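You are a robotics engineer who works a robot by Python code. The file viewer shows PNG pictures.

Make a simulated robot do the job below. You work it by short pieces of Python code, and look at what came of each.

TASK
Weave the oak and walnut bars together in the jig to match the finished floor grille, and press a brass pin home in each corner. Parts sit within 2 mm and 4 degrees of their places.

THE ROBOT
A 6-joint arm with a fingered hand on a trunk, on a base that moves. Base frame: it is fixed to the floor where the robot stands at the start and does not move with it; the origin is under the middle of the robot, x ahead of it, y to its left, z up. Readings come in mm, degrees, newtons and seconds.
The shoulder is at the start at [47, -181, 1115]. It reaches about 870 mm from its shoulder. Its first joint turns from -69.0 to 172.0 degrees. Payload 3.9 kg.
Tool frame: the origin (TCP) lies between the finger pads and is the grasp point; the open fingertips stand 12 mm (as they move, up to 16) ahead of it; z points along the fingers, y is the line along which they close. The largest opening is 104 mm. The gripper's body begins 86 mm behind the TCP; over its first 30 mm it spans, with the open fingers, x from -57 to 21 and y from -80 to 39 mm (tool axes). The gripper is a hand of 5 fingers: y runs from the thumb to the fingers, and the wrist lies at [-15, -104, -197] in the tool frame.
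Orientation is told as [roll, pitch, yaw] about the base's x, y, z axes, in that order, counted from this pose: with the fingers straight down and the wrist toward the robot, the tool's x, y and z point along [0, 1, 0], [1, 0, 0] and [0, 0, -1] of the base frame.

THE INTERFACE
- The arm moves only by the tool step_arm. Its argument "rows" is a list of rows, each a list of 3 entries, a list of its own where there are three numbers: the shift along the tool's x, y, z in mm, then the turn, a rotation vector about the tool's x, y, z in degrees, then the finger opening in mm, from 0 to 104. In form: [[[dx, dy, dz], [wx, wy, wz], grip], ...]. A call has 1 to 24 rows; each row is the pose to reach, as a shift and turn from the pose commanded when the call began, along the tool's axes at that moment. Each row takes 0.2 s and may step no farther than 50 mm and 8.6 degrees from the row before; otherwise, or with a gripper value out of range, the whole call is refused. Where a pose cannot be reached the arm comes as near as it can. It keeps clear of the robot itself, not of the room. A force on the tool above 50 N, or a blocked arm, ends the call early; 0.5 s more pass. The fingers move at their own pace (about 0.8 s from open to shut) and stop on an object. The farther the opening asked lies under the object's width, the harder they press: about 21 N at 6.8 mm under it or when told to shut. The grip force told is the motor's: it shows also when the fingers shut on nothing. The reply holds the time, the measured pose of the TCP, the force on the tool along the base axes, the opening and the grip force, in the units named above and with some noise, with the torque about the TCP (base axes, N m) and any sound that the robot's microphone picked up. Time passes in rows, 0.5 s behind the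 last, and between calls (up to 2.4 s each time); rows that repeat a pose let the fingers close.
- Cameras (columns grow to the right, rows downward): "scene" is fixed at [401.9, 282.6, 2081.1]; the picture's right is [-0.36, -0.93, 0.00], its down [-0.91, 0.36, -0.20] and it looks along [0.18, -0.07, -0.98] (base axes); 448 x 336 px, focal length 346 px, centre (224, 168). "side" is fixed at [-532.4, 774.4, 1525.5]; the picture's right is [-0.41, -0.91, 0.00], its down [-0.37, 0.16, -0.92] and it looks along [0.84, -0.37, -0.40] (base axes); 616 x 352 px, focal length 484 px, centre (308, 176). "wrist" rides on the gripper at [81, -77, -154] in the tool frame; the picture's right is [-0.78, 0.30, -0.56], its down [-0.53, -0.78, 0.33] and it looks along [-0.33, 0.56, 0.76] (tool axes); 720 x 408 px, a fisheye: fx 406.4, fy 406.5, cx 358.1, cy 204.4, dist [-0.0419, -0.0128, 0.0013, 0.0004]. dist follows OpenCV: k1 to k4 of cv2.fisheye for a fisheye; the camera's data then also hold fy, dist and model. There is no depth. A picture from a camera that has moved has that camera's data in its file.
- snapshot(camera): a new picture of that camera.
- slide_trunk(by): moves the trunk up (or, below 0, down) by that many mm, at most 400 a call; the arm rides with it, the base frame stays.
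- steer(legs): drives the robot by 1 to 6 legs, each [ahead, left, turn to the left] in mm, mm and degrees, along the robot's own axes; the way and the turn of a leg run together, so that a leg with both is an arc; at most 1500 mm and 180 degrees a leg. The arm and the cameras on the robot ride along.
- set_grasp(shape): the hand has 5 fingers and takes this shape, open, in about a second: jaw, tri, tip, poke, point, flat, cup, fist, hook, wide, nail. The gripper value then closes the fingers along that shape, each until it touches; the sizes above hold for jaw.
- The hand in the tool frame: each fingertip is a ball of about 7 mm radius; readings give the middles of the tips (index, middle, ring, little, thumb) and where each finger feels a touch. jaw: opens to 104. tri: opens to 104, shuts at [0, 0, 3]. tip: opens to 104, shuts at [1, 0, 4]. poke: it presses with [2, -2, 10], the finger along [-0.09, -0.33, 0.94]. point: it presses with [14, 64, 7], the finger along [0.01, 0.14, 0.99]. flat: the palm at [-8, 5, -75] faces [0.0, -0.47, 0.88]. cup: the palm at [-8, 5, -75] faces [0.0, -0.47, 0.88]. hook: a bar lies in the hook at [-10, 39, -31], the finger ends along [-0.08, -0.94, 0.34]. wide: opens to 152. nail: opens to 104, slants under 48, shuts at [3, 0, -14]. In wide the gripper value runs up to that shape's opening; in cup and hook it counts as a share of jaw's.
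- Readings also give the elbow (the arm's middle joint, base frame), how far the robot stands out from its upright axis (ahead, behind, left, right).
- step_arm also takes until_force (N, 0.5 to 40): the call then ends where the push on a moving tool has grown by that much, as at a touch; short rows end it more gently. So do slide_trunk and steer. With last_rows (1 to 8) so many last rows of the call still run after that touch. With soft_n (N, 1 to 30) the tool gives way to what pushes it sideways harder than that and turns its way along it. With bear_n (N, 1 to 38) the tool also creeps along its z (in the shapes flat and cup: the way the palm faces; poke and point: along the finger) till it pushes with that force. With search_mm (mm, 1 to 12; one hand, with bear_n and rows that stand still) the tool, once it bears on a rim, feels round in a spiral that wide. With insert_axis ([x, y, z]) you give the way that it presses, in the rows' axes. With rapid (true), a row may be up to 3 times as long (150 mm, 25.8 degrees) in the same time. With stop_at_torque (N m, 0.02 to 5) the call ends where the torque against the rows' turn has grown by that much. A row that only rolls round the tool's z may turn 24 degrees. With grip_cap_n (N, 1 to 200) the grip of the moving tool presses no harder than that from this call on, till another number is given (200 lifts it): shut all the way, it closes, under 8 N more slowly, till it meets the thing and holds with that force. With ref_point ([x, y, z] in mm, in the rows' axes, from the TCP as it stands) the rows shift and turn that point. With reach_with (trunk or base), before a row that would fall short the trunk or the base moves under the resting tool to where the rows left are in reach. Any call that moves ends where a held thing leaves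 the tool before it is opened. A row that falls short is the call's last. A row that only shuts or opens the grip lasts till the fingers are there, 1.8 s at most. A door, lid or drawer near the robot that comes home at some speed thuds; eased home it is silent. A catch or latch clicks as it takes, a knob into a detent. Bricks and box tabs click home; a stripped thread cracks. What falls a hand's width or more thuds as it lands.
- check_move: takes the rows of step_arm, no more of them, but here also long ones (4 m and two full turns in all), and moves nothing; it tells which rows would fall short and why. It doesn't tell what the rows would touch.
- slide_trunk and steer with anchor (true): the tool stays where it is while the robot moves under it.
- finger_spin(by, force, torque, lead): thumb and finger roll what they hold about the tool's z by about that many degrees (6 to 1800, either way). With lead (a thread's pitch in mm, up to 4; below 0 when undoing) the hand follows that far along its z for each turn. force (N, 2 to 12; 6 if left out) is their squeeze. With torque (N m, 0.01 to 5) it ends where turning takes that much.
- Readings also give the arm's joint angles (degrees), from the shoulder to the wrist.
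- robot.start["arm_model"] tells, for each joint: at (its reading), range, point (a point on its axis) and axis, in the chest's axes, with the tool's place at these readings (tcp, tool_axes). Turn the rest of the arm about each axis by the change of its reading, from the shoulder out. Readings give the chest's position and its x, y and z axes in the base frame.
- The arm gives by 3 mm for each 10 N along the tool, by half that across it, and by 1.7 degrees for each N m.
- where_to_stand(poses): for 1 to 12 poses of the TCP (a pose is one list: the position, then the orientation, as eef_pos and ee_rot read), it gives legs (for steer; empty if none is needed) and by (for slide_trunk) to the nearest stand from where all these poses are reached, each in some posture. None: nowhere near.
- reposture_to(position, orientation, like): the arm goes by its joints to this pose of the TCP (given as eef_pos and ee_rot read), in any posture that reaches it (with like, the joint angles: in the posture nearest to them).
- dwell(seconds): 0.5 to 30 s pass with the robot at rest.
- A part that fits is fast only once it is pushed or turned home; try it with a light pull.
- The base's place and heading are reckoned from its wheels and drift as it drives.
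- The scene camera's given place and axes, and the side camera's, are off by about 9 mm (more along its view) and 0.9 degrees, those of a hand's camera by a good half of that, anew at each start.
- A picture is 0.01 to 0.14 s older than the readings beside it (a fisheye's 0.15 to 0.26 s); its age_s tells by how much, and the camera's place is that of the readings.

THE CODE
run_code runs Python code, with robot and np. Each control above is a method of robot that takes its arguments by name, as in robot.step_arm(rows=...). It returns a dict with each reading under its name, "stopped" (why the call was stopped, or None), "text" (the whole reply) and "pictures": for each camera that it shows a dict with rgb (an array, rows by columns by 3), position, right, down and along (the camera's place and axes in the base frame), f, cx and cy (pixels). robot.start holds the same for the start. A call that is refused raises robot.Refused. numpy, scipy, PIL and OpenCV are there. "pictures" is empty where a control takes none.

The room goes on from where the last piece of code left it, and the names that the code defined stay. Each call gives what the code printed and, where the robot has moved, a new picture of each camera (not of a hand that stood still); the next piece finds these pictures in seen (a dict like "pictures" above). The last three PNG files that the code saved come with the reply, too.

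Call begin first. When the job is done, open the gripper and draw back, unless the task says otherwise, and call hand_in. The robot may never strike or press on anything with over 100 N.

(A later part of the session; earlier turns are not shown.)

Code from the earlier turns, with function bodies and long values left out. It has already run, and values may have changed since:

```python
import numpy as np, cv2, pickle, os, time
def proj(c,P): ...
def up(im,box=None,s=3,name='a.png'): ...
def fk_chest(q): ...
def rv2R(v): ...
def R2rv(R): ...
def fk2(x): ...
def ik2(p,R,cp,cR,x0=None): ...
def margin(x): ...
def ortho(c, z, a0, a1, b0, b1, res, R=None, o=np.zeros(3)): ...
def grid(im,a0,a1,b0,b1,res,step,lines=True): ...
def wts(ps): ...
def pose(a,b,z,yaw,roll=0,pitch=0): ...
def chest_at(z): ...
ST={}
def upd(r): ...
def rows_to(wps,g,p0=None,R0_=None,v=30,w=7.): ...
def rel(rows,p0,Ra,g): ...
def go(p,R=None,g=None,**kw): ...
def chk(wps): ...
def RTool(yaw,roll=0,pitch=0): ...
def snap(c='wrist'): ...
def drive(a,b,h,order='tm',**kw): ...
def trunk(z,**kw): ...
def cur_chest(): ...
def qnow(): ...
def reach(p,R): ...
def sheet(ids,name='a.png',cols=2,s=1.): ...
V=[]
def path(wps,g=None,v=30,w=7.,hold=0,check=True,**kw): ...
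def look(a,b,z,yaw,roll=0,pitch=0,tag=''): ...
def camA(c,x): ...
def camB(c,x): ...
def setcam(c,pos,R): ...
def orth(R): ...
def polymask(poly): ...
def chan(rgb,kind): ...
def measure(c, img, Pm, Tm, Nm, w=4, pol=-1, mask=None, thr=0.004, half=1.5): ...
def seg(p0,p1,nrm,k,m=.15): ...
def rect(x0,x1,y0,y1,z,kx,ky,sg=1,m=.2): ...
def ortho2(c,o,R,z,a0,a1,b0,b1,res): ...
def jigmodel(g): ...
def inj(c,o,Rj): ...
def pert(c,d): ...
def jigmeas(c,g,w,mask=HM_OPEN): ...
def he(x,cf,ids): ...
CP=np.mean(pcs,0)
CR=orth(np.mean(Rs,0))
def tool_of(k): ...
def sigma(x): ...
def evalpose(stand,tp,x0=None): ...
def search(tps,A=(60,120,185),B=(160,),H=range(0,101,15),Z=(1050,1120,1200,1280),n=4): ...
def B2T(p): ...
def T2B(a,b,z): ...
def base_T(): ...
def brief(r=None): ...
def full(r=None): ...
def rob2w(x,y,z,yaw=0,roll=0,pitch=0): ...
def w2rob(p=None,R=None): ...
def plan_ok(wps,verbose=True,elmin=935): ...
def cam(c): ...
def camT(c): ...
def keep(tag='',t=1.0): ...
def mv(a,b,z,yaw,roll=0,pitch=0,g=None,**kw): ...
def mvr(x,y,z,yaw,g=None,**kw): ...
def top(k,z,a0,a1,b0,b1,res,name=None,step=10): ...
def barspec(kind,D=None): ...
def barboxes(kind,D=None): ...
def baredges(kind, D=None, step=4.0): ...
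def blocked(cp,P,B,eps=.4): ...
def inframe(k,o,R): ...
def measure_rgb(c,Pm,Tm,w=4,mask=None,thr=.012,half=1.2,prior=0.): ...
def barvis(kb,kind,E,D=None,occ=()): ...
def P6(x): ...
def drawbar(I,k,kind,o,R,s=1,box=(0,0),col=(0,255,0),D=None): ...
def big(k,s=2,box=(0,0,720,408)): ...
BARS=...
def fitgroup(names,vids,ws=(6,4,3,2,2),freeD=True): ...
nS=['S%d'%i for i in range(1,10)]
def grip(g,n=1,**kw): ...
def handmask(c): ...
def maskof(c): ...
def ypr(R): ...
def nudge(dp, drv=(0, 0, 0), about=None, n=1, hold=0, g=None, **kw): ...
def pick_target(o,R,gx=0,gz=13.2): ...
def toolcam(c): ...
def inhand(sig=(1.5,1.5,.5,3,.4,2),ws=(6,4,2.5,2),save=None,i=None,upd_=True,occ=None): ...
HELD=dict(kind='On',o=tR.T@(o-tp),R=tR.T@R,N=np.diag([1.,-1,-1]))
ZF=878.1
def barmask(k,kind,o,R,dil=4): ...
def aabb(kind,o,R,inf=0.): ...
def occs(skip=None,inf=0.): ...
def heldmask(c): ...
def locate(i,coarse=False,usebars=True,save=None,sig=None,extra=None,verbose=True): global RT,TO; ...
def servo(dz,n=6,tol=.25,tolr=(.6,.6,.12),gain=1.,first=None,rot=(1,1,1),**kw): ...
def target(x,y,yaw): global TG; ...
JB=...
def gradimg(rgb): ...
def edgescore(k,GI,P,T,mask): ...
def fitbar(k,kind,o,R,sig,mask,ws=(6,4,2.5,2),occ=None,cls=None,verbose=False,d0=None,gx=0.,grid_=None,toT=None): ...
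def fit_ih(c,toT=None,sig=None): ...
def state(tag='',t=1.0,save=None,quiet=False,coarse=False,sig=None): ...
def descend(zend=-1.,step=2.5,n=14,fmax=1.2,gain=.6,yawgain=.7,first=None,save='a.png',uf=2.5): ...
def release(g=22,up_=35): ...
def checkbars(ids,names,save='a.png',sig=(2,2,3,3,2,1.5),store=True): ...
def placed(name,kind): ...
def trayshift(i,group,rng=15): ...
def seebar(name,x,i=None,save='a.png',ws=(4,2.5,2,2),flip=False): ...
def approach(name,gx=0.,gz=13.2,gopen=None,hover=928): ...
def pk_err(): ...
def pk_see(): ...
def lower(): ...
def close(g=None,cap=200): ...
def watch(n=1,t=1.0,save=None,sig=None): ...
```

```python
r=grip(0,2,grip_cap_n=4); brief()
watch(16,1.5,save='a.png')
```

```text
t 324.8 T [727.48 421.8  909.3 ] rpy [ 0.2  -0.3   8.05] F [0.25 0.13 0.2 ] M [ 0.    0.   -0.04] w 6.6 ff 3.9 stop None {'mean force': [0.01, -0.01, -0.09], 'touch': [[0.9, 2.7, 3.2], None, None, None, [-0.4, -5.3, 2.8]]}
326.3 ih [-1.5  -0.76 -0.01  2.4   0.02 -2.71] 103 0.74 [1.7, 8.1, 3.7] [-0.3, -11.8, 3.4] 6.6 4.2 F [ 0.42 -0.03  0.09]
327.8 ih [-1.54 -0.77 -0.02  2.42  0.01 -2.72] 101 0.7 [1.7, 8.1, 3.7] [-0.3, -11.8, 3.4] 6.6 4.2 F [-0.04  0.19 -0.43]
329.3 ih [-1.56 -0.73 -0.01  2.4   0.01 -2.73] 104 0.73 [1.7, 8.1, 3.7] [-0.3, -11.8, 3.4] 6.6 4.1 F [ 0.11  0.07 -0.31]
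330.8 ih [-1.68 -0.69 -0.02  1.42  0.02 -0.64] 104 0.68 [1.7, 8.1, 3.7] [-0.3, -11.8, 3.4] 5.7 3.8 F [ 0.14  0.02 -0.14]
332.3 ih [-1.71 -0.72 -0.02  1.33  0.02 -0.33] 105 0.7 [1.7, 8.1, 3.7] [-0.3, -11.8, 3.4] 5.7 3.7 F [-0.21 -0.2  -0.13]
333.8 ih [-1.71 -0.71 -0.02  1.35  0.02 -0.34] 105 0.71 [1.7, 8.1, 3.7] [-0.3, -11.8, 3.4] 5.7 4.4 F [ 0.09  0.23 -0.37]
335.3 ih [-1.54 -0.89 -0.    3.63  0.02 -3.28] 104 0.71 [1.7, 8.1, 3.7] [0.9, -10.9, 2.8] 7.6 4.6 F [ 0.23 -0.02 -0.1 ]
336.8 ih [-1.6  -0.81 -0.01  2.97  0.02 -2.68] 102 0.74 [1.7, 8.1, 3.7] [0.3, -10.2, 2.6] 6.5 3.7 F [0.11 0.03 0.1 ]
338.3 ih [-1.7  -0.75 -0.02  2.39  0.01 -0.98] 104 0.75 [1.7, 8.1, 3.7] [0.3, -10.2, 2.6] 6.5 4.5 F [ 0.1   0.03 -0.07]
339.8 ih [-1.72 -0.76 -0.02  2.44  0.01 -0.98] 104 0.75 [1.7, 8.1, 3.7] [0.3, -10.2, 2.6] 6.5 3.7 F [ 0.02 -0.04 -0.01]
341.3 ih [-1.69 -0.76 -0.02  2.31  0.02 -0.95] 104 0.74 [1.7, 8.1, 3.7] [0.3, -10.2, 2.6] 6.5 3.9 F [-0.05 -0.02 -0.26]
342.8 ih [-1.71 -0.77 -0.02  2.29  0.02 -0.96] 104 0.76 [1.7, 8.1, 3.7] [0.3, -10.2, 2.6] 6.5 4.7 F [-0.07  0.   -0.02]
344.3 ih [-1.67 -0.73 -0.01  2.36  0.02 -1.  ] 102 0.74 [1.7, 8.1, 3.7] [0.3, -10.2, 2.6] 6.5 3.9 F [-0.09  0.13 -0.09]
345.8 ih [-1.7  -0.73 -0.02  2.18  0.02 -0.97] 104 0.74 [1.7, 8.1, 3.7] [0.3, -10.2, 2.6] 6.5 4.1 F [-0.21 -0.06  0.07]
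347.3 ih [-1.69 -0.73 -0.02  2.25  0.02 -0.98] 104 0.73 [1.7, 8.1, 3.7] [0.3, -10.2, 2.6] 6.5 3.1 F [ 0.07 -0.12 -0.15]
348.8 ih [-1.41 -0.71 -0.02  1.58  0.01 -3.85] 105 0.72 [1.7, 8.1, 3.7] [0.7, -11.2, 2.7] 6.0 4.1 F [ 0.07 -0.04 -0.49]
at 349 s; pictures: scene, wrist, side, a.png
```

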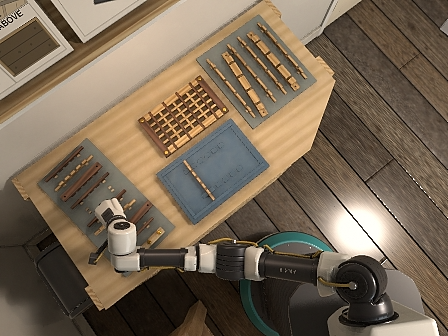

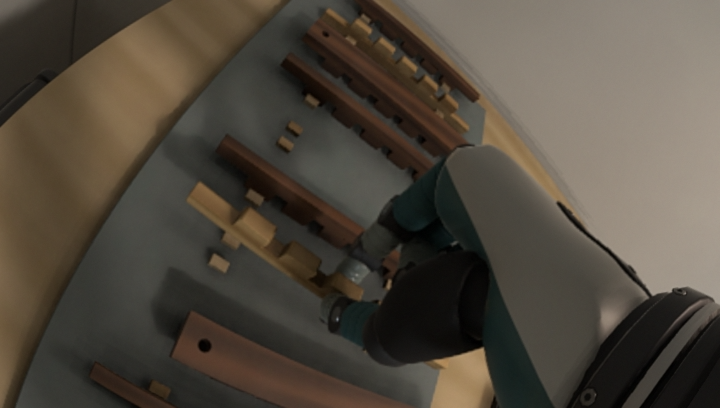

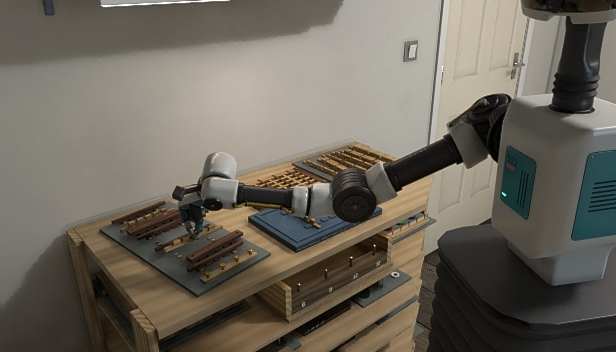

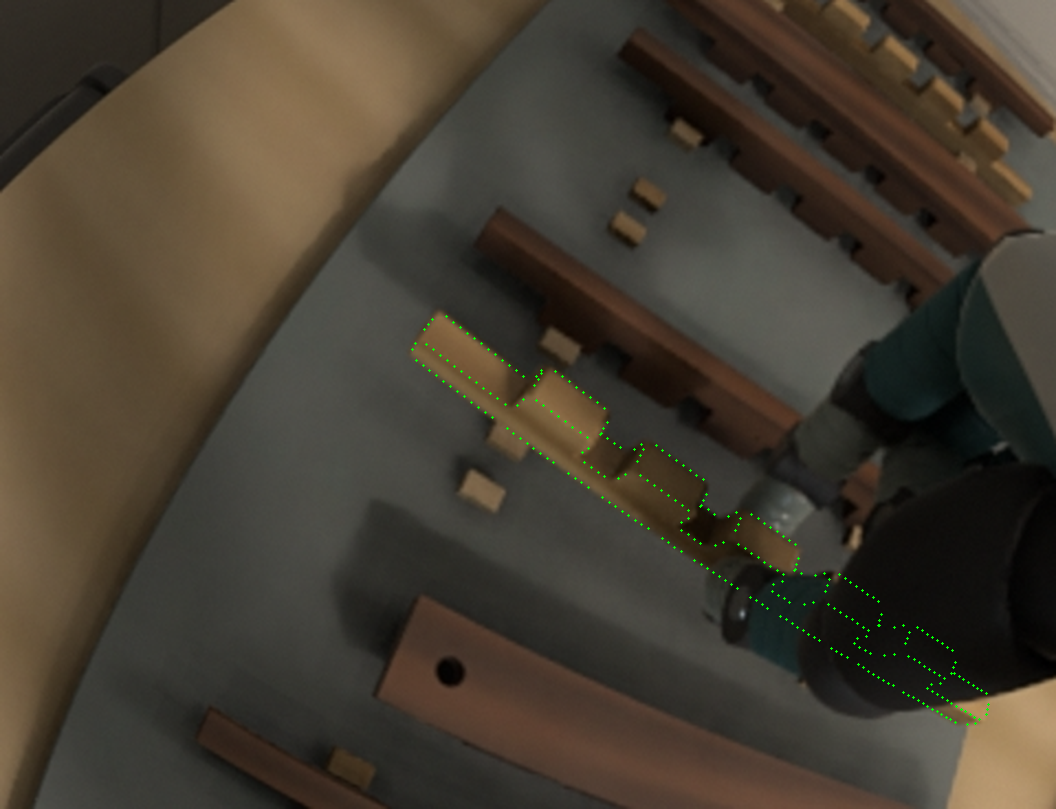

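```python
src = r'''
def handmask(c):
    k=setcam(c,CP,CR); tips=np.array(c['tips']); ui=proj(k,tips[0]); ut=proj(k,tips[4]); I_=lambda u:(int(round(u[0])),int(round(u[1])))
    s=np.clip(-(tips[4][1]+10.5),-1,30)*1.6
    m=polymask([(385,178),(405,160),(460,135),(500,140),(720,280),(720,408),(488,408),(480,351+s*.2),(450,359+s*.6),(410,372+s),(380,372+s),(360,352+s),(356,335+s),(380,300),(378,262)]).astype(np.uint8)
    cv2.circle(m,I_(ui),19,1,-1); cv2.line(m,I_(ui+[12,-16]),(410,195),1,46)
    cv2.circle(m,I_(ut),20,1,-1); cv2.circle(m,I_(ut+[2,18]),20,1,-1); cv2.line(m,I_(ut+[18,22]),(400,340),1,50)
    if tips[1][2]>-20: um=proj(k,tips[1]); cv2.circle(m,I_(um),19,1,-1); cv2.line(m,I_(um),(420,220),1,40)
    return m>0
'''
open('h22.py','w').write(src); exec(src)
r=grip(0,1,grip_cap_n=6)
c=V[-1]; im=c['rgb'].copy(); m=handmask(c); im[m]=(im[m]*.6+[80,0,0]).astype(np.uint8); up(im,(200,150,560,408),3,'b.png')
for i in range(len(V)-6,len(V)):
    o,R,inf=fit_ih(V[i],sig=(2,2,1,3,2,5)); print(inf['d'],inf['sd'][[2,4]],inf['inl'])
r=nudge([0,0,45],n=3); 
mvr(560,-380,965,0,v=20,w=5); mvr(545,-360,965,40,v=20,w=5)
drive(25,-50,44,'tm'); full()
target(0,0,180); state(coarse=True,save='a.png')
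```

```text
[-1.84 -0.86 -0.25  2.58  0.77 -1.35] [0.32 0.3 ] 0.78
[-1.85 -0.87 -0.27  2.62  0.72 -1.35] [0.32 0.31] 0.8
[-1.83 -0.86 -0.27  2.65  0.77 -1.38] [0.33 0.3 ] 0.78
[-1.85 -0.86 -0.26  2.66  0.75 -1.36] [0.32 0.3 ] 0.79
[-1.85 -0.85 -0.24  2.66  0.71 -1.34] [0.32 0.3 ] 0.75
[-1.47 -0.82 -0.35  1.74  0.25 -4.02] [0.29 0.21] 0.74
t 358.2 T [666.61  71.47 965.3 ] rpy [ 0.4  -0.3  84.35] F [-0.31 -0.32  0.  ] M [ 0.03  0.   -0.03] w 5.3 ff 6.0 stop None {'touch': [[0.7, 2.5, 2.9], None, None, None, [0.1, -5.9, 2.5]]}
  q [35.8, 34.7, 0.0, 91.8, 57.8, -94.4, -30.5] base [ 27.   -49.31  44.45] cz 1241.4 elbow [ 419.21 -177.44 1029.7 ]
152 err [ 8.03  3.69 71.62] rot [-0.13  0.29 -5.71] | ih [-0.95 -0.36  0.07  0.1 ] 0.71 jig 0.95 F [-0.09 -0.18 -0.12]
at 359 s; pictures: scene, wrist, side, b.png, a.png
```

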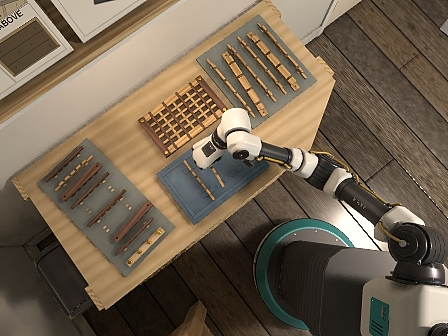

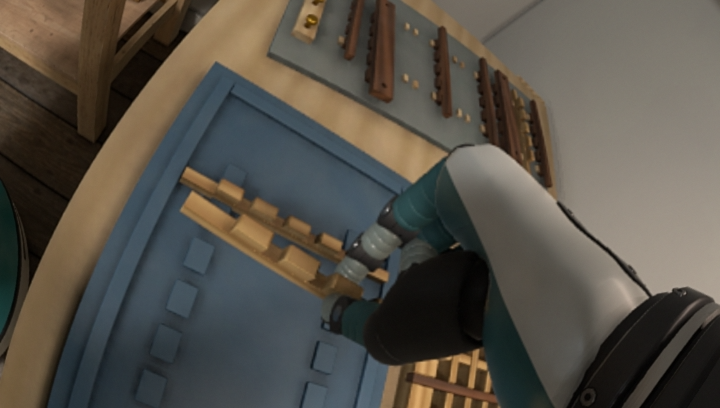

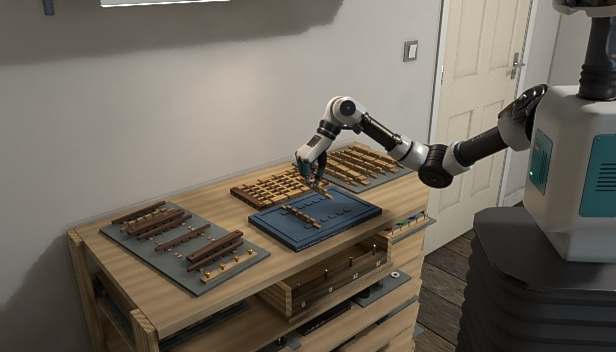

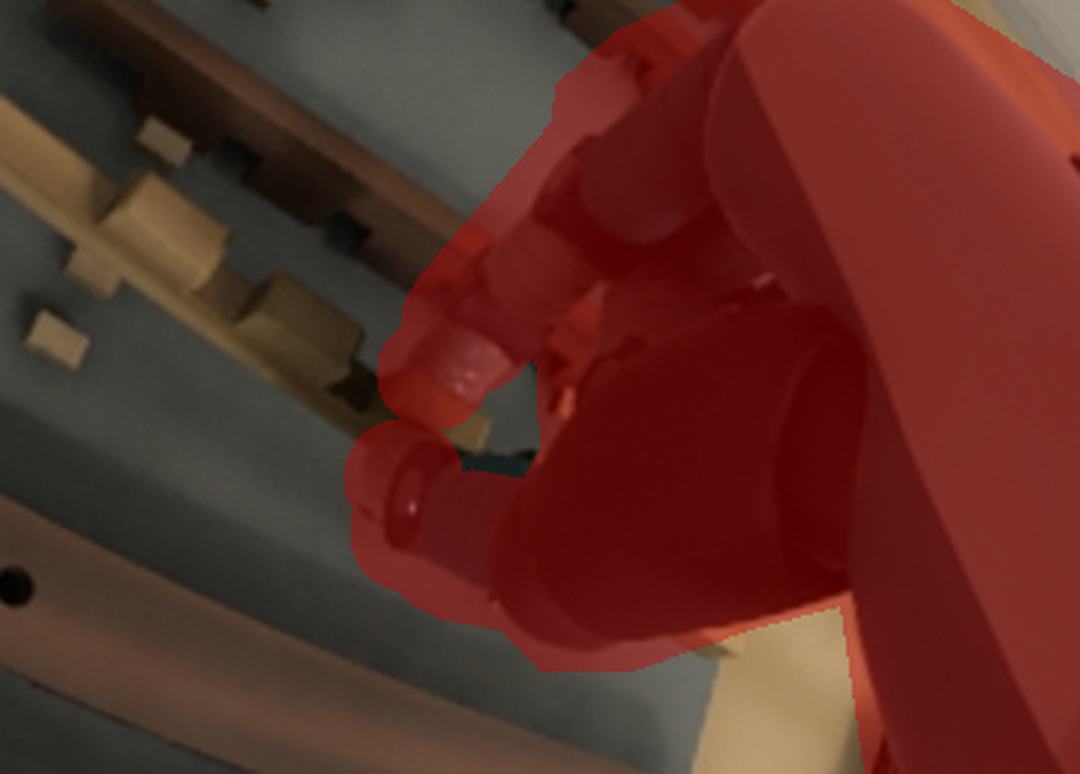

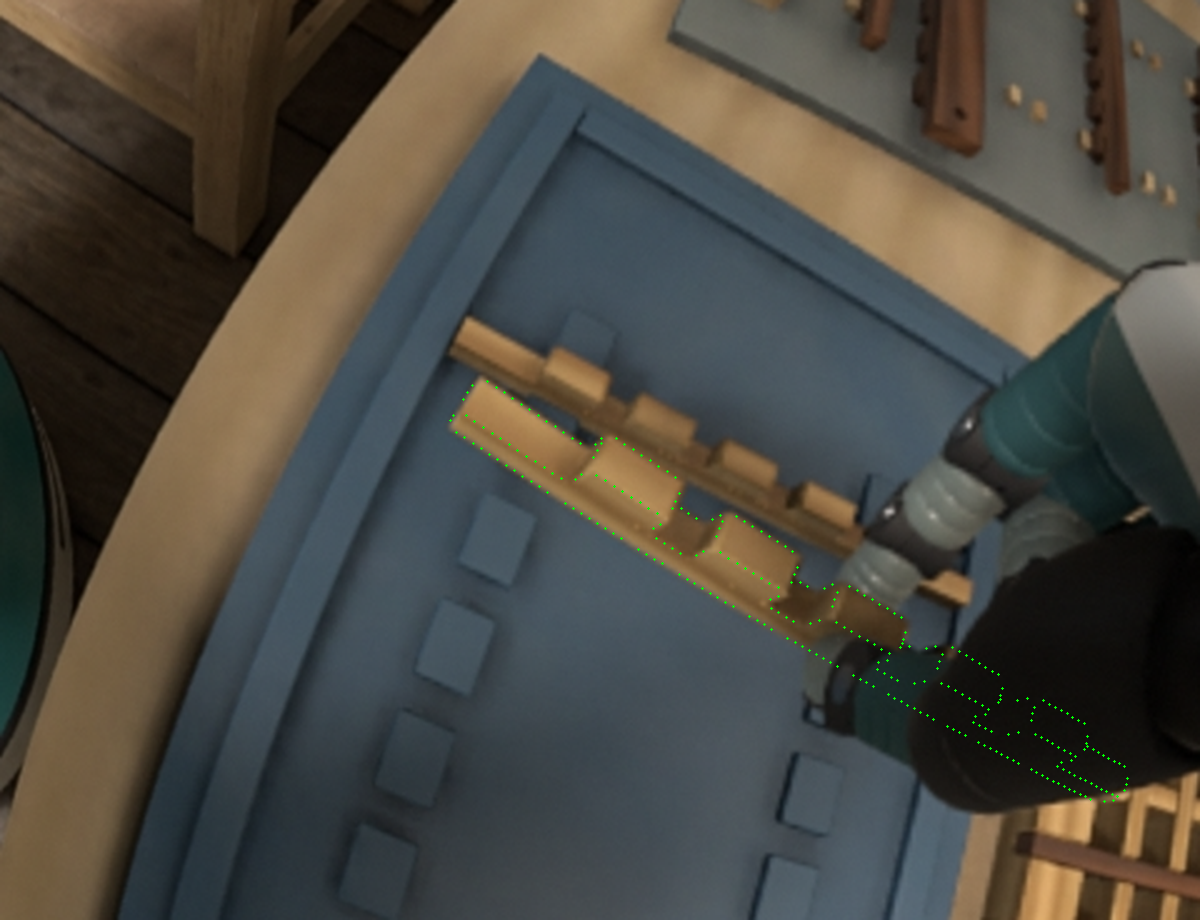

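```python
servo(25,n=2,tol=1,tolr=(1.5,1,1),t=.6)
fr=servo(6.5,n=10,tol=.35,tolr=(1.5,.6,.35),t=.6)
if fr is not None:
    r=nudge([-fr[0][0]*.5,-fr[0][1]*.5,-fr[0][2]-4.5],until_force=2.5); print(r['stopped']); state(t=.6,save='a.png')
```

```text
153 err [ 8.08  3.52 71.59] rot [-0.06  0.29 -5.73] | ih [-0.93 -0.35  0.    0.09] 0.72 jig 0.96 F [-0.4  -0.13  0.28]
154 err [ 0.33  0.24 24.39] rot [ 0.04  0.13 -0.36] | ih [-0.91 -0.22 -0.09 -0.02] 0.7 jig 0.93 F [-0.25  0.07  0.2 ]
155 err [ 0.78  0.21 24.61] rot [-0.03  0.12 -0.33] | ih [-1.2  -0.26 -0.03  0.02] 0.75 jig 0.92 F [-0.07 -0.1  -0.19]
156 err [-0.13 -0.09  6.09] rot [-0.21  0.19  0.08] | ih [-1.03 -0.21  0.18 -0.06] 0.82 jig 0.91 F [-0.21  0.03 -0.06]
None
157 err [-0.2  -0.32  1.89] rot [-0.09  0.22 -0.16] | ih [-0.88 -0.22  0.04 -0.31] 0.77 jig 0.88 F [ 0.18 -0.07 -0.31]
at 366 s; pictures: scene, wrist, side, a.png
```

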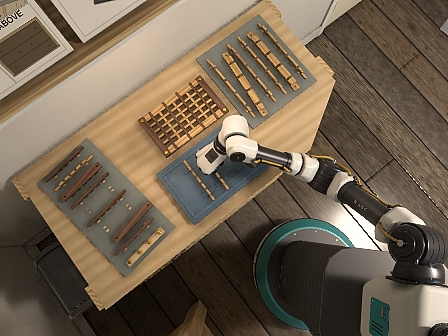

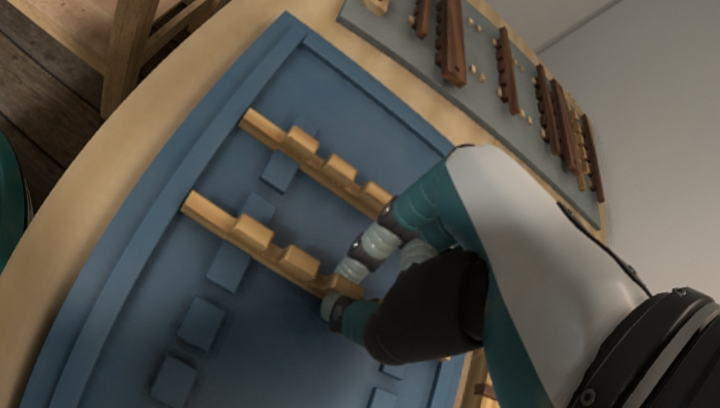

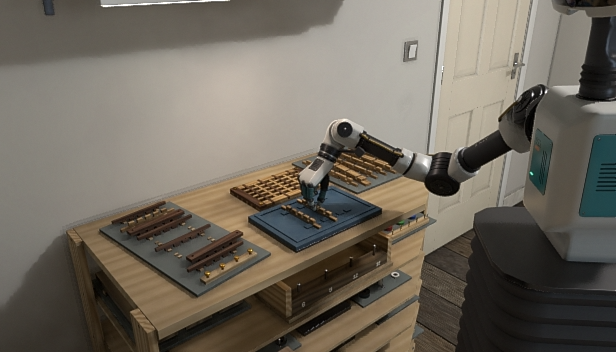

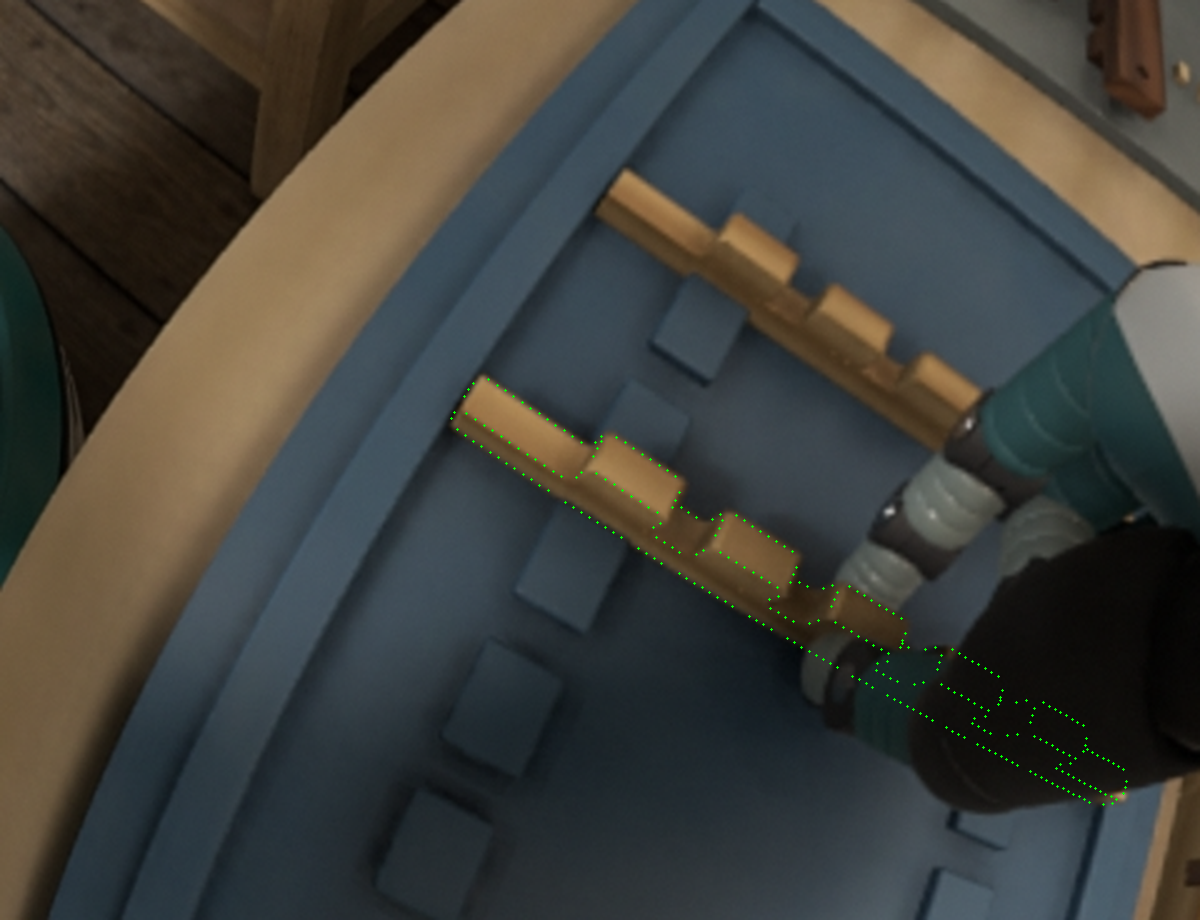

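```python
src = r'''
def flatfit(z=0.,anchor=True,i=-1,sz=.02):
    c=V[i]; k=dict(c['kT'],rgb=c['rgb']); tp,tR=tool_of(k); ob,Rb=ST['bar']; R=rv2R([0,0,np.radians(ypr(Rb)[0])])
    occ=np.concatenate([JB+[-.6,-.6,0,.6,.6,.6],occs(inf=.5)])
    o2,R2,inf=fitbar(k,HELD['kind'],np.r_[ob[:2],ZF+z],R,[3,3,sz,2,.02,3],maskof(c),ws=(3,2,2),occ=occ)
    print('   flat',o2-TG['o'],np.degrees(R2rv(R2@TG['R'].T)),inf['inl'])
    if anchor: HELD['a']=(tR.T@(o2-tp),tR.T@R2); ST['bar']=(o2,R2)
    return o2-TG['o'],np.degrees(R2rv(R2@TG['R'].T))
'''
open('h23.py','w').write(src); exec(src)
descend(step=1.5); flatfit()
```

```text
158 err [-0.17 -0.34  2.  ] rot [-0.25  0.22 -0.11] | ih [-0.88 -0.22  0.2  -0.26] 0.84 jig 0.86 F [-0.22 -0.12 -0.18]
159 err [-0.31 -0.48  0.78] rot [-0.1   0.2  -0.24] | ih [-0.87 -0.21  0.04 -0.36] 0.84 jig 0.88 F [ 0.24  0.41 -0.19]
160 err [-0.16 -0.39 -0.08] rot [ 0.47  0.21 -0.14] | ih [-0.98 -0.33 -0.49 -0.27] 0.85 jig 0.86 F [0.22 0.35 0.56]
161 err [-0.03  0.27 -0.43] rot [0.42 0.24 0.05] | ih [-1.17 -0.39 -0.4  -0.59] 0.86 jig 0.89 F [ 0.11 -0.06  2.54]
   flat [-0.02  0.11  0.  ] [ 0.46 -0.   -0.04] 0.87
at 372 s; pictures: scene, wrist, side, a.png
```

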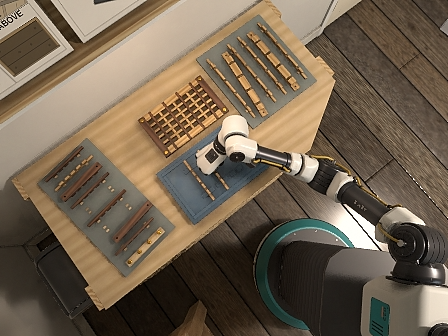

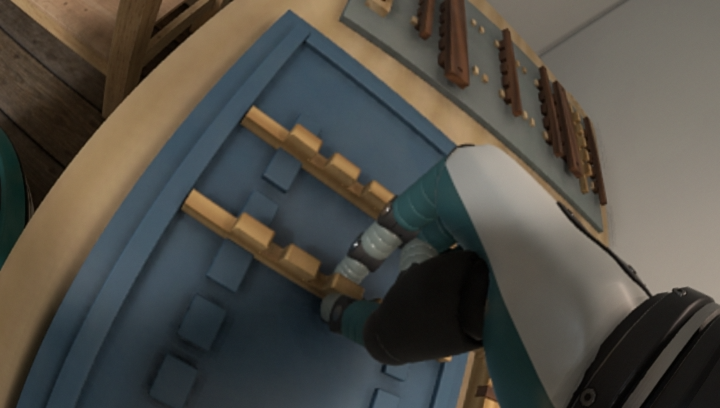

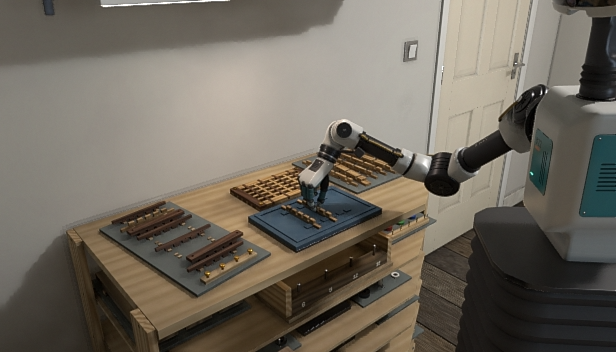

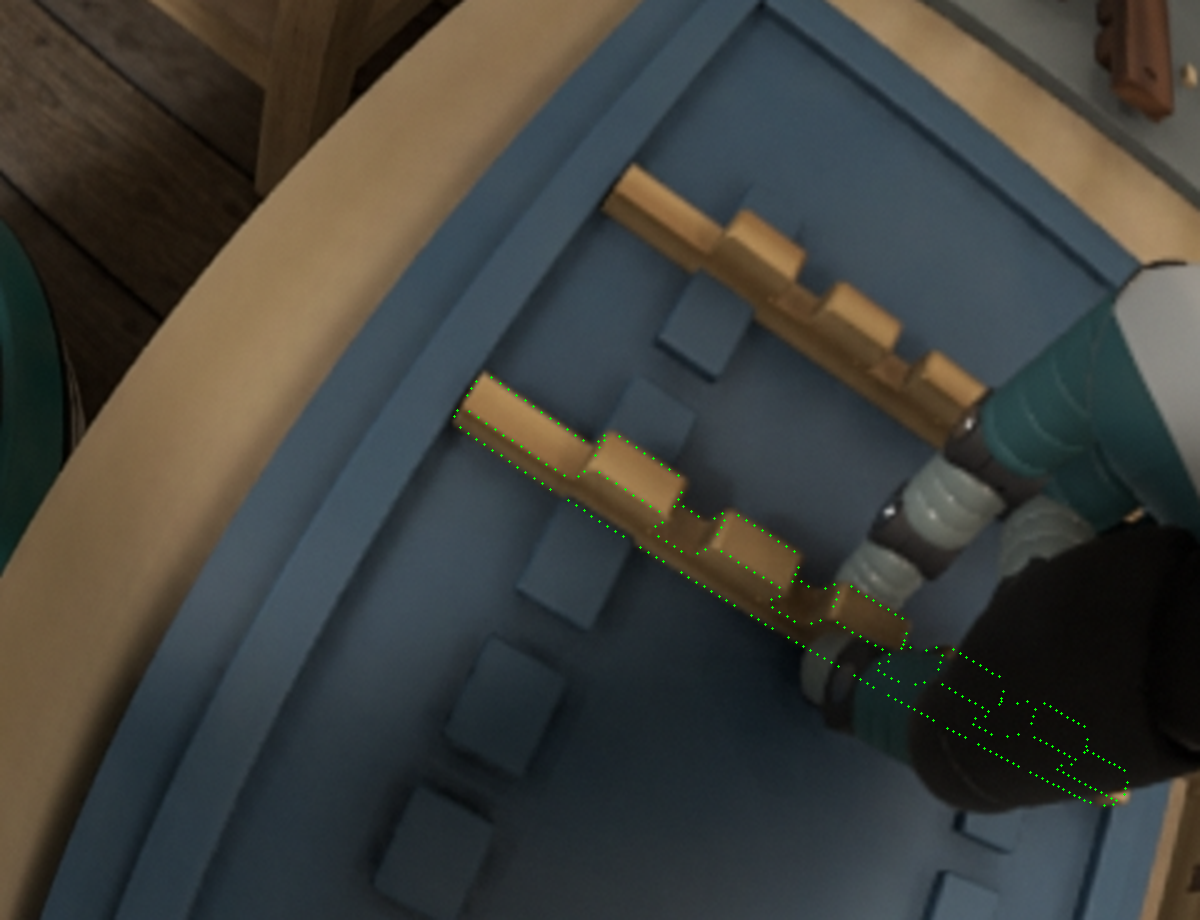

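```python
release(); placed('O0','On')
i1=look(700,20,935,70); i2=look(690,0,935,35)
checkbars([i1,i2],['O+60','O0'])
for n in ('S2','S1'):
    x=BARS[n][1]; print(n,x); search([(x[0],x[1],885,8.3),(x[0],x[1],950,8.3)],A=(160,180),B=(120,150),H=range(55,81,5),Z=(1100,1140,1180,1220),n=4)
```

```text
t 373.6 T [655.59  68.95 893.4 ] rpy [ 0.4  -0.4  90.62] F [1.29 0.43 0.7 ] M [ 0.03 -0.03 -0.01] w 23.0 ff 0.0 stop None {'mean force': [0.25, 0.13, -0.14]}
O+60 free [ 0.38  0.21 -0.07] rot [ 0.74 -0.06  0.2 ] n408 0.87 | flat [0.36 0.03] 0.23 0.87
O0 free [ 0.06 -0.06 -0.17] rot [-0.05 -0.1   0.2 ] n378 0.85 | flat [-0.02 -0.1 ] 0.22 0.85
S2 [np.float64(946.7590371093975), np.float64(453.78645230958614), 867.5, np.float64(98.17184778558219)]
   31.1 (180, 150, 65, 1180) [{'m': 39, 'j': 4, 'sg': 67, 'body': 145, 'tab': 62}, {'m': 31, 'j': 4, 'sg': 68, 'body': 156, 'tab': 86}]
   30.8 (180, 150, 70, 1220) [{'m': 43, 'j': 4, 'sg': 63, 'body': 141, 'tab': 90}, {'m': 35, 'j': 4, 'sg': 65, 'body': 153, 'tab': 108}]
   29.4 (160, 150, 65, 1140) [{'m': 36, 'j': 4, 'sg': 62, 'body': 165, 'tab': 44}, {'m': 30, 'j': 4, 'sg': 61, 'body': 176, 'tab': 74}]
   29.2 (180, 150, 55, 1140) [{'m': 39, 'j': 1, 'sg': 61, 'body': 143, 'tab': 57}, {'m': 32, 'j': 4, 'sg': 62, 'body': 154, 'tab': 87}]
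S1 [np.float64(990.3709602923261), np.float64(460.2929894874552), 867.5, np.float64(98.18240648042851)]
   17.9 (180, 150, 70, 1100) [{'m': 33, 'j': 4, 'sg': 54, 'body': 192, 'tab': 26}, {'m': 28, 'j': 4, 'sg': 52, 'body': 202, 'tab': 62}]
   17.3 (180, 150, 65, 1100) [{'m': 36, 'j': 4, 'sg': 52, 'body': 186, 'tab': 39}, {'m': 31, 'j': 4, 'sg': 49, 'body': 195, 'tab': 77}]
   17.1 (180, 150, 70, 1140) [{'m': 40, 'j': 4, 'sg': 49, 'body': 180, 'tab': 61}, {'m': 33, 'j': 4, 'sg': 49, 'body': 190, 'tab': 91}]
   15.9 (180, 150, 75, 1140) [{'m': 37, 'j': 4, 'sg': 49, 'body': 185, 'tab': 52}, {'m': 31, 'j': 4, 'sg': 48, 'body': 195, 'tab': 80}]
at 379 s; pictures: scene, wrist, side, a.png
```

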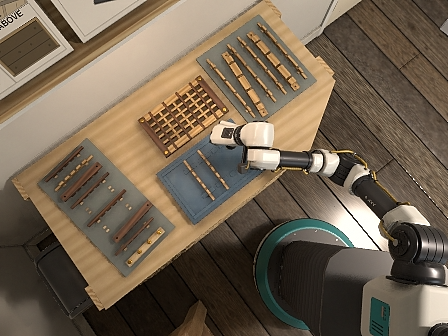

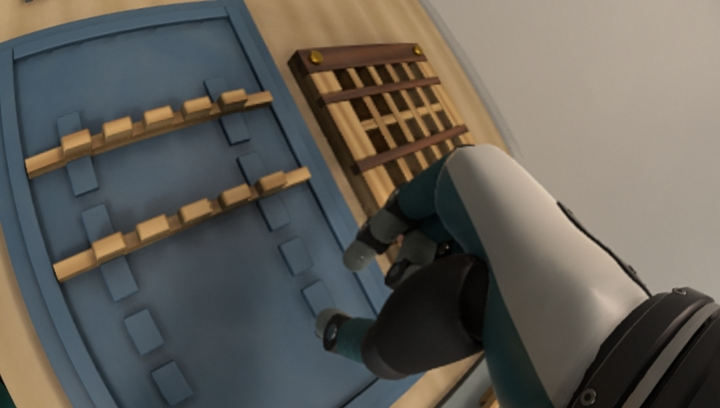

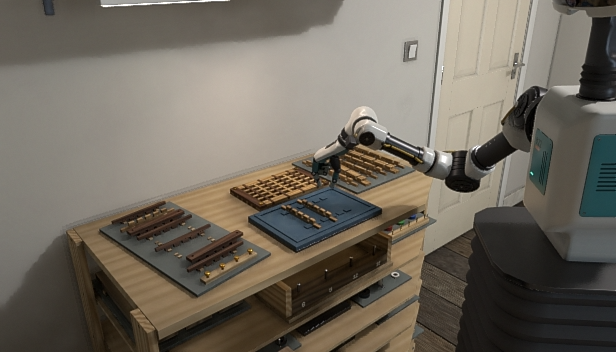

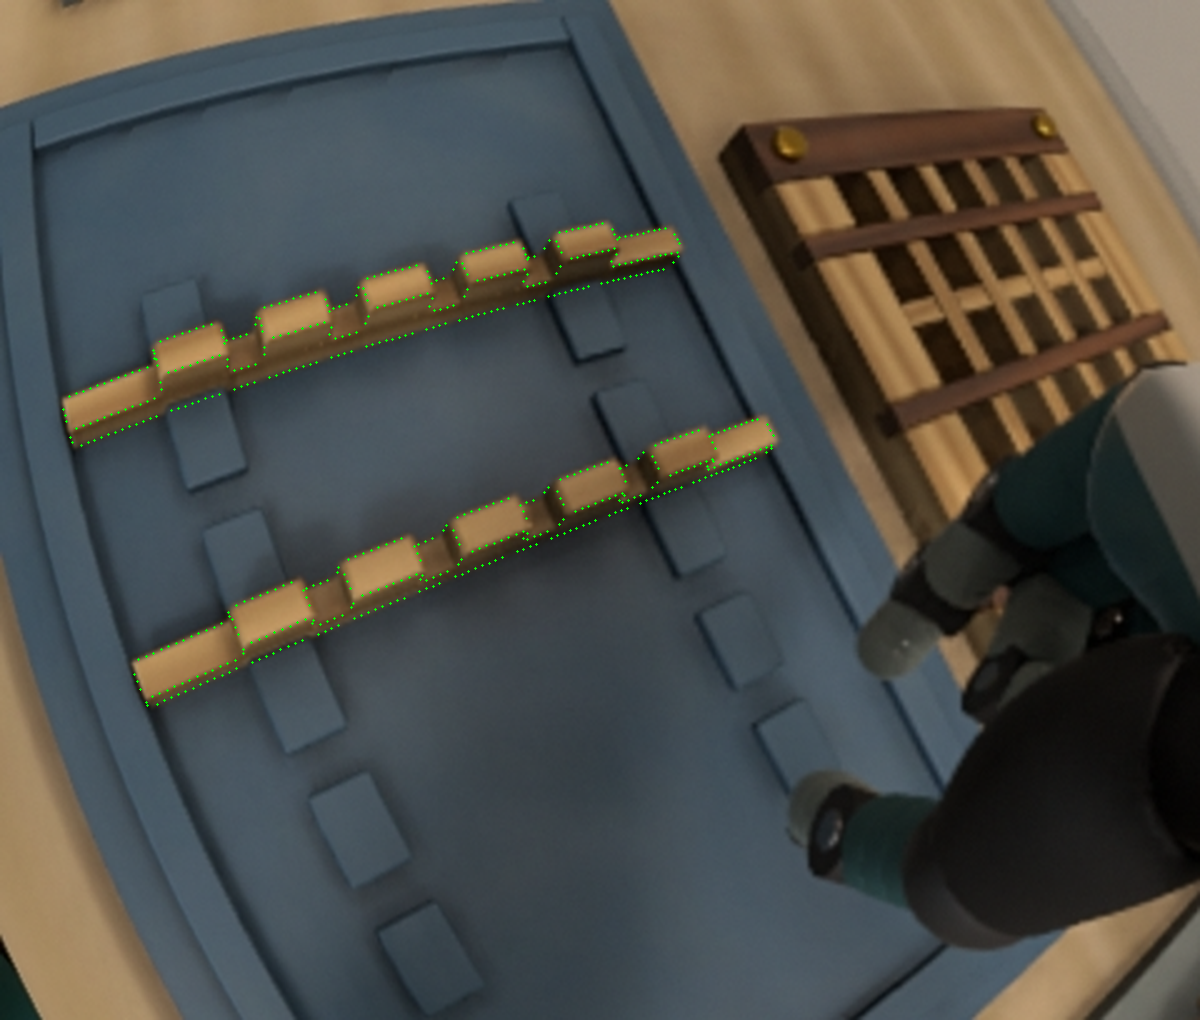

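```python
mvr(580,-400,1010,-10); trunk(1185); full()
drive(172,138,66,'tm'); full()
approach('S2')
```

```text
t 381.7 T [718.99  71.37 955.  ] rpy [-0.1   0.4  34.23] F [ 0.48 -0.47  0.3 ] M [-0.02  0.03 -0.01] w 23.0 ff 0.1 stop None 
  q [42.6, 26.4, 0.0, 94.0, 20.3, -95.6, 9.1] base [ 25.08 -49.21  44.33] cz 1185.0 elbow [ 421.27 -119.05  967.5 ]
t 385.7 T [768.58 511.85 954.9 ] rpy [-0.1   0.4  56.53] F [0.09 0.29 0.2 ] M [ 0.01  0.01 -0.01] w 23.0 ff 0.1 stop None 
  q [42.6, 26.4, 0.0, 94.0, 20.3, -95.6, 9.0] base [169.72 131.47  66.53] cz 1183.5 elbow [566.55 221.24 965.8 ]
tray shift [0.17 1.   1.5  0.  ] median 0.087
S2 view 164 bar [947.85 455.41 868.01] 98.08 n 124 0.79 tool [947.66 455.3  928.36] [-0.17  0.11  8.23]
at 389 s; pictures: scene, wrist, side, a.png
```

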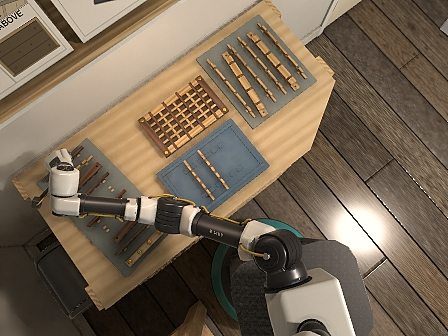

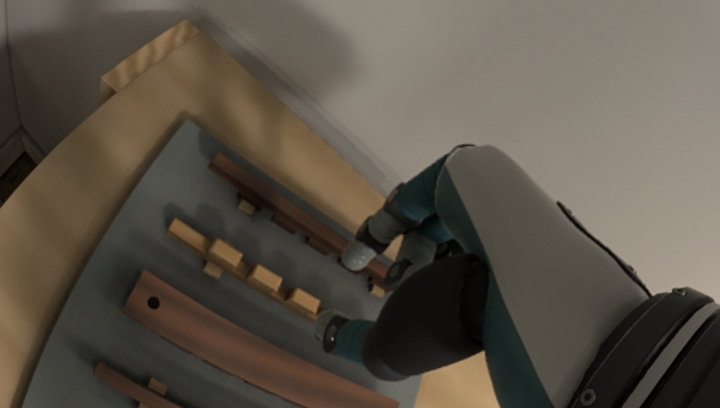

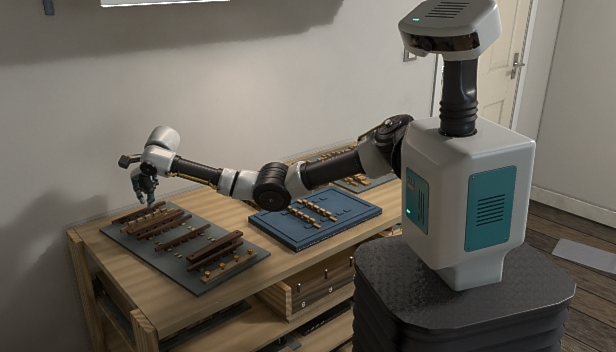

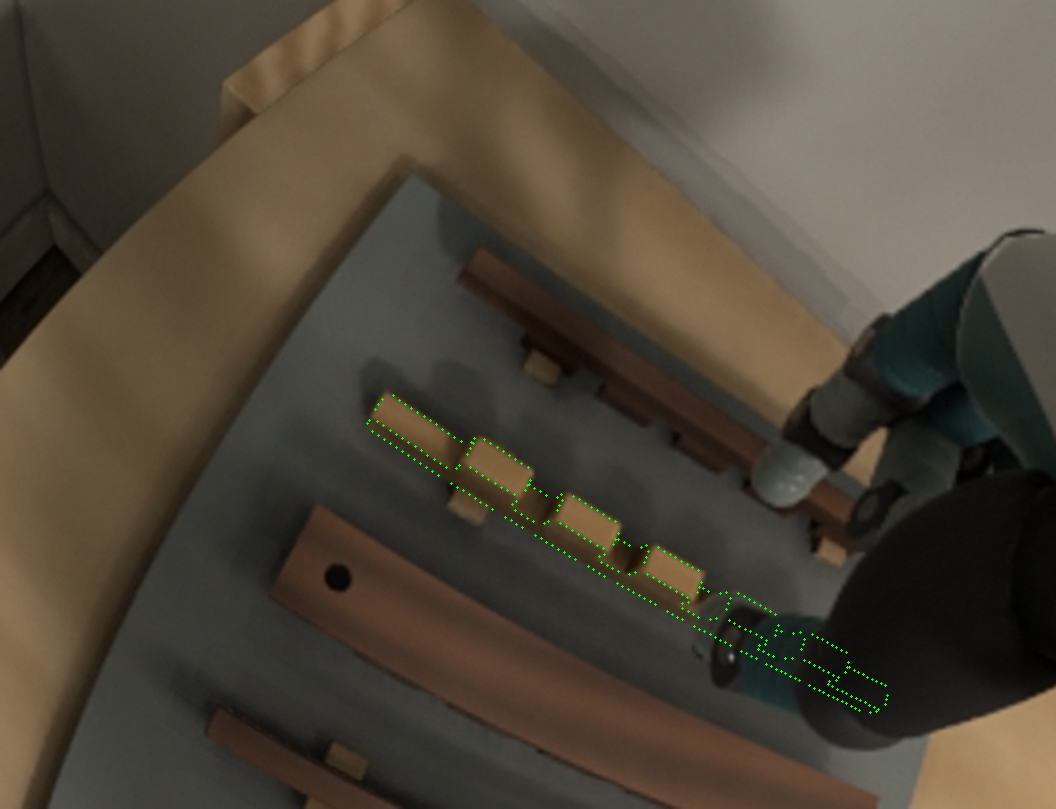

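```python
lower(); close(g=0,cap=6); watch(1,.5)
r=nudge([0,0,12],n=3); r=nudge([0,0,28],n=2); watch(2,.7,save='a.png'); full()
```

```text
S2 view 165 bar [947.38 455.48 867.83] 98.13 n 127 0.82 tool [947.35 454.33 904.8 ] [ 0.23 -0.11  8.27]
S2 view 166 bar [947.92 454.   868.68] 98.21 n 132 0.81 tool [947.84 453.05 886.14] [0.07 0.03 7.98]
   left [ 0.16  0.35 -0.66] [-0.06 -0.04  0.23]
S2 view 167 bar [948.24 455.71 868.08] 98.24 n 130 0.8 tool [948.44 455.37 885.2 ] [-0.05  0.03  8.01]
   left [-0.12 -0.25 -0.32] [ 0.05 -0.02  0.23]
t 398.2 T [947.01 454.56 885.4 ] rpy [0.   0.   7.93] F [-0.19  0.38  1.1 ] M [ 0.02 -0.03  0.04] w 0.0 ff 5.7 stop None {'mean force': [-0.14, -0.16, 0.14], 'touch': [[1.3, 4.1, 3.4], None, None, None, [0.4, -4.4, 3.9]]}
398.8 ih [ 0.2  -1.36  0.04  4.43 -0.01  0.08] 104 0.76 [0.8, 8.2, 5.2] [0.5, -9.9, 3.8] 0.0 6.2 F [-0.35 -0.11  0.37]
401.4 ih [-0.   -1.73  0.02  6.89  0.    0.75] 106 0.72 [0.8, 8.2, 5.2] [0.5, -9.9, 3.8] 0.0 5.6 F [-0.01 -0.04 -0.33]
402.1 ih [-0.03 -1.74  0.03  6.87  0.    0.77] 106 0.72 [0.8, 8.2, 5.2] [0.5, -9.9, 3.8] 0.0 5.8 F [-0.06 -0.14 -0.08]
t 402.1 T [948.22 454.39 924.3 ] rpy [0.   0.   7.93] F [-0.26  0.82  0.  ] M [ 0.02  0.   -0.04] w 0.0 ff 5.8 stop None {'mean force': [-0.01, -0.15, -0.08], 'touch': [[1.3, 4.2, 4.2], None, None, None, [0.1, -4.5, 4.1]]}
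  q [58.5, 29.6, 0.0, 50.5, -5.4, -78.1, 38.2] base [169.72 131.47  66.53] cz 1184.6 elbow [ 599.18  255.21 1038.7 ]
at 402 s; pictures: scene, wrist, side, a.png
```

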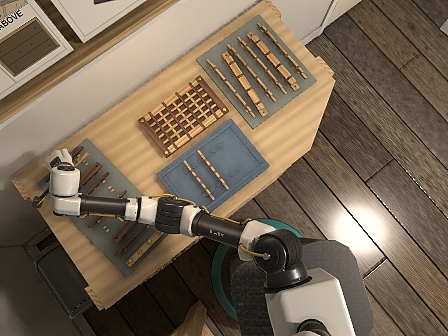

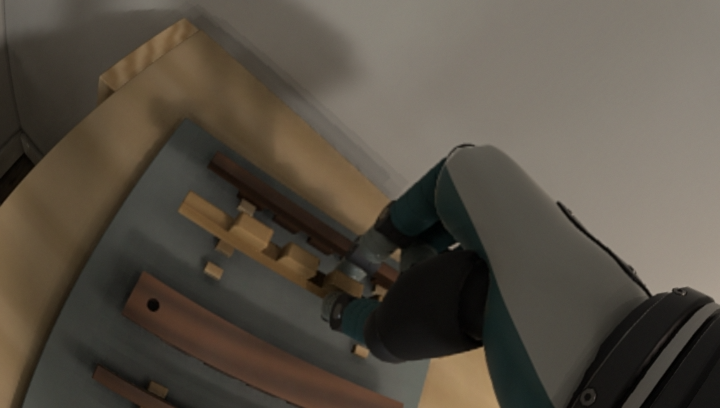

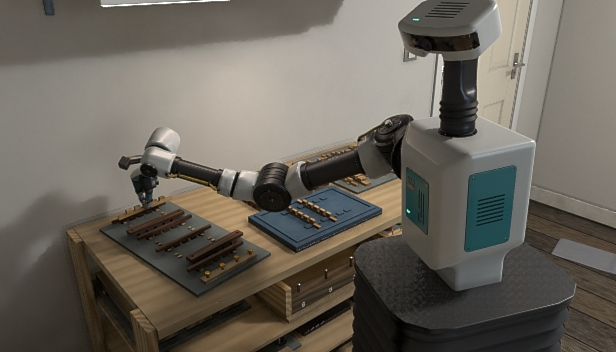

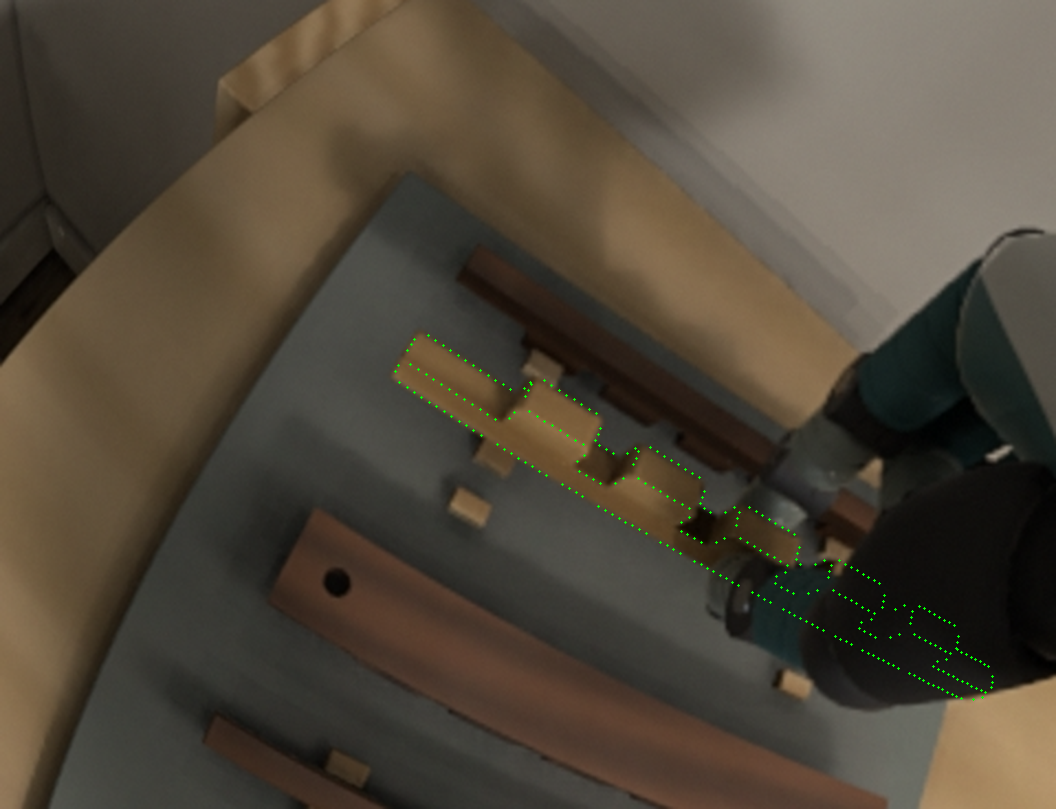

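```python
r=nudge([-20,-10,30],n=2)
mvr(600,-420,965,-20,v=20,w=5); trunk(1240); mvr(545,-360,975,40,v=20,w=5)
drive(25,-90,44,'mt'); full()
target(.1,-60,180.15); state(coarse=True,save='a.png')
servo(25,n=2,tol=1,tolr=(1.5,1,1),t=.6,save='a.png')
```

```text
t 412.2 T [663.46  24.9  977.  ] rpy [-0.1   0.   83.83] F [-0.25 -0.13 -0.5 ] M [ 0.02 -0.01 -0.01] w 0.7 ff 6.0 stop None {'touch': [[1.9, 2.4, 4.5], None, None, None, [1.1, -5.3, 4.1]]}
  q [36.4, 35.3, 0.0, 93.2, 58.0, -95.7, -29.4] base [ 19.66 -89.06  44.03] cz 1238.8 elbow [ 421.16 -218.67 1031.  ]
171 err [ 4.03 17.49 81.7 ] rot [-4.18  0.22 -5.74] | ih [ 1.24 -0.73  4.07  0.45] 0.68 jig 0.96 F [ 0.08 -0.28 -0.14]
172 err [ 4.   17.61 81.84] rot [-4.16  0.23 -5.71] | ih [ 1.24 -0.74  4.05  0.47] 0.68 jig 0.96 F [-0.02 -0.34 -0.28]
173 err [ 0.19 -0.31 25.86] rot [ 0.08  0.21 -0.13] | ih [ 1.22 -0.66  3.94  0.37] 0.71 jig 0.93 F [ 0.18  0.2  -0.06]
at 417 s; pictures: scene, wrist, side, a.png
```

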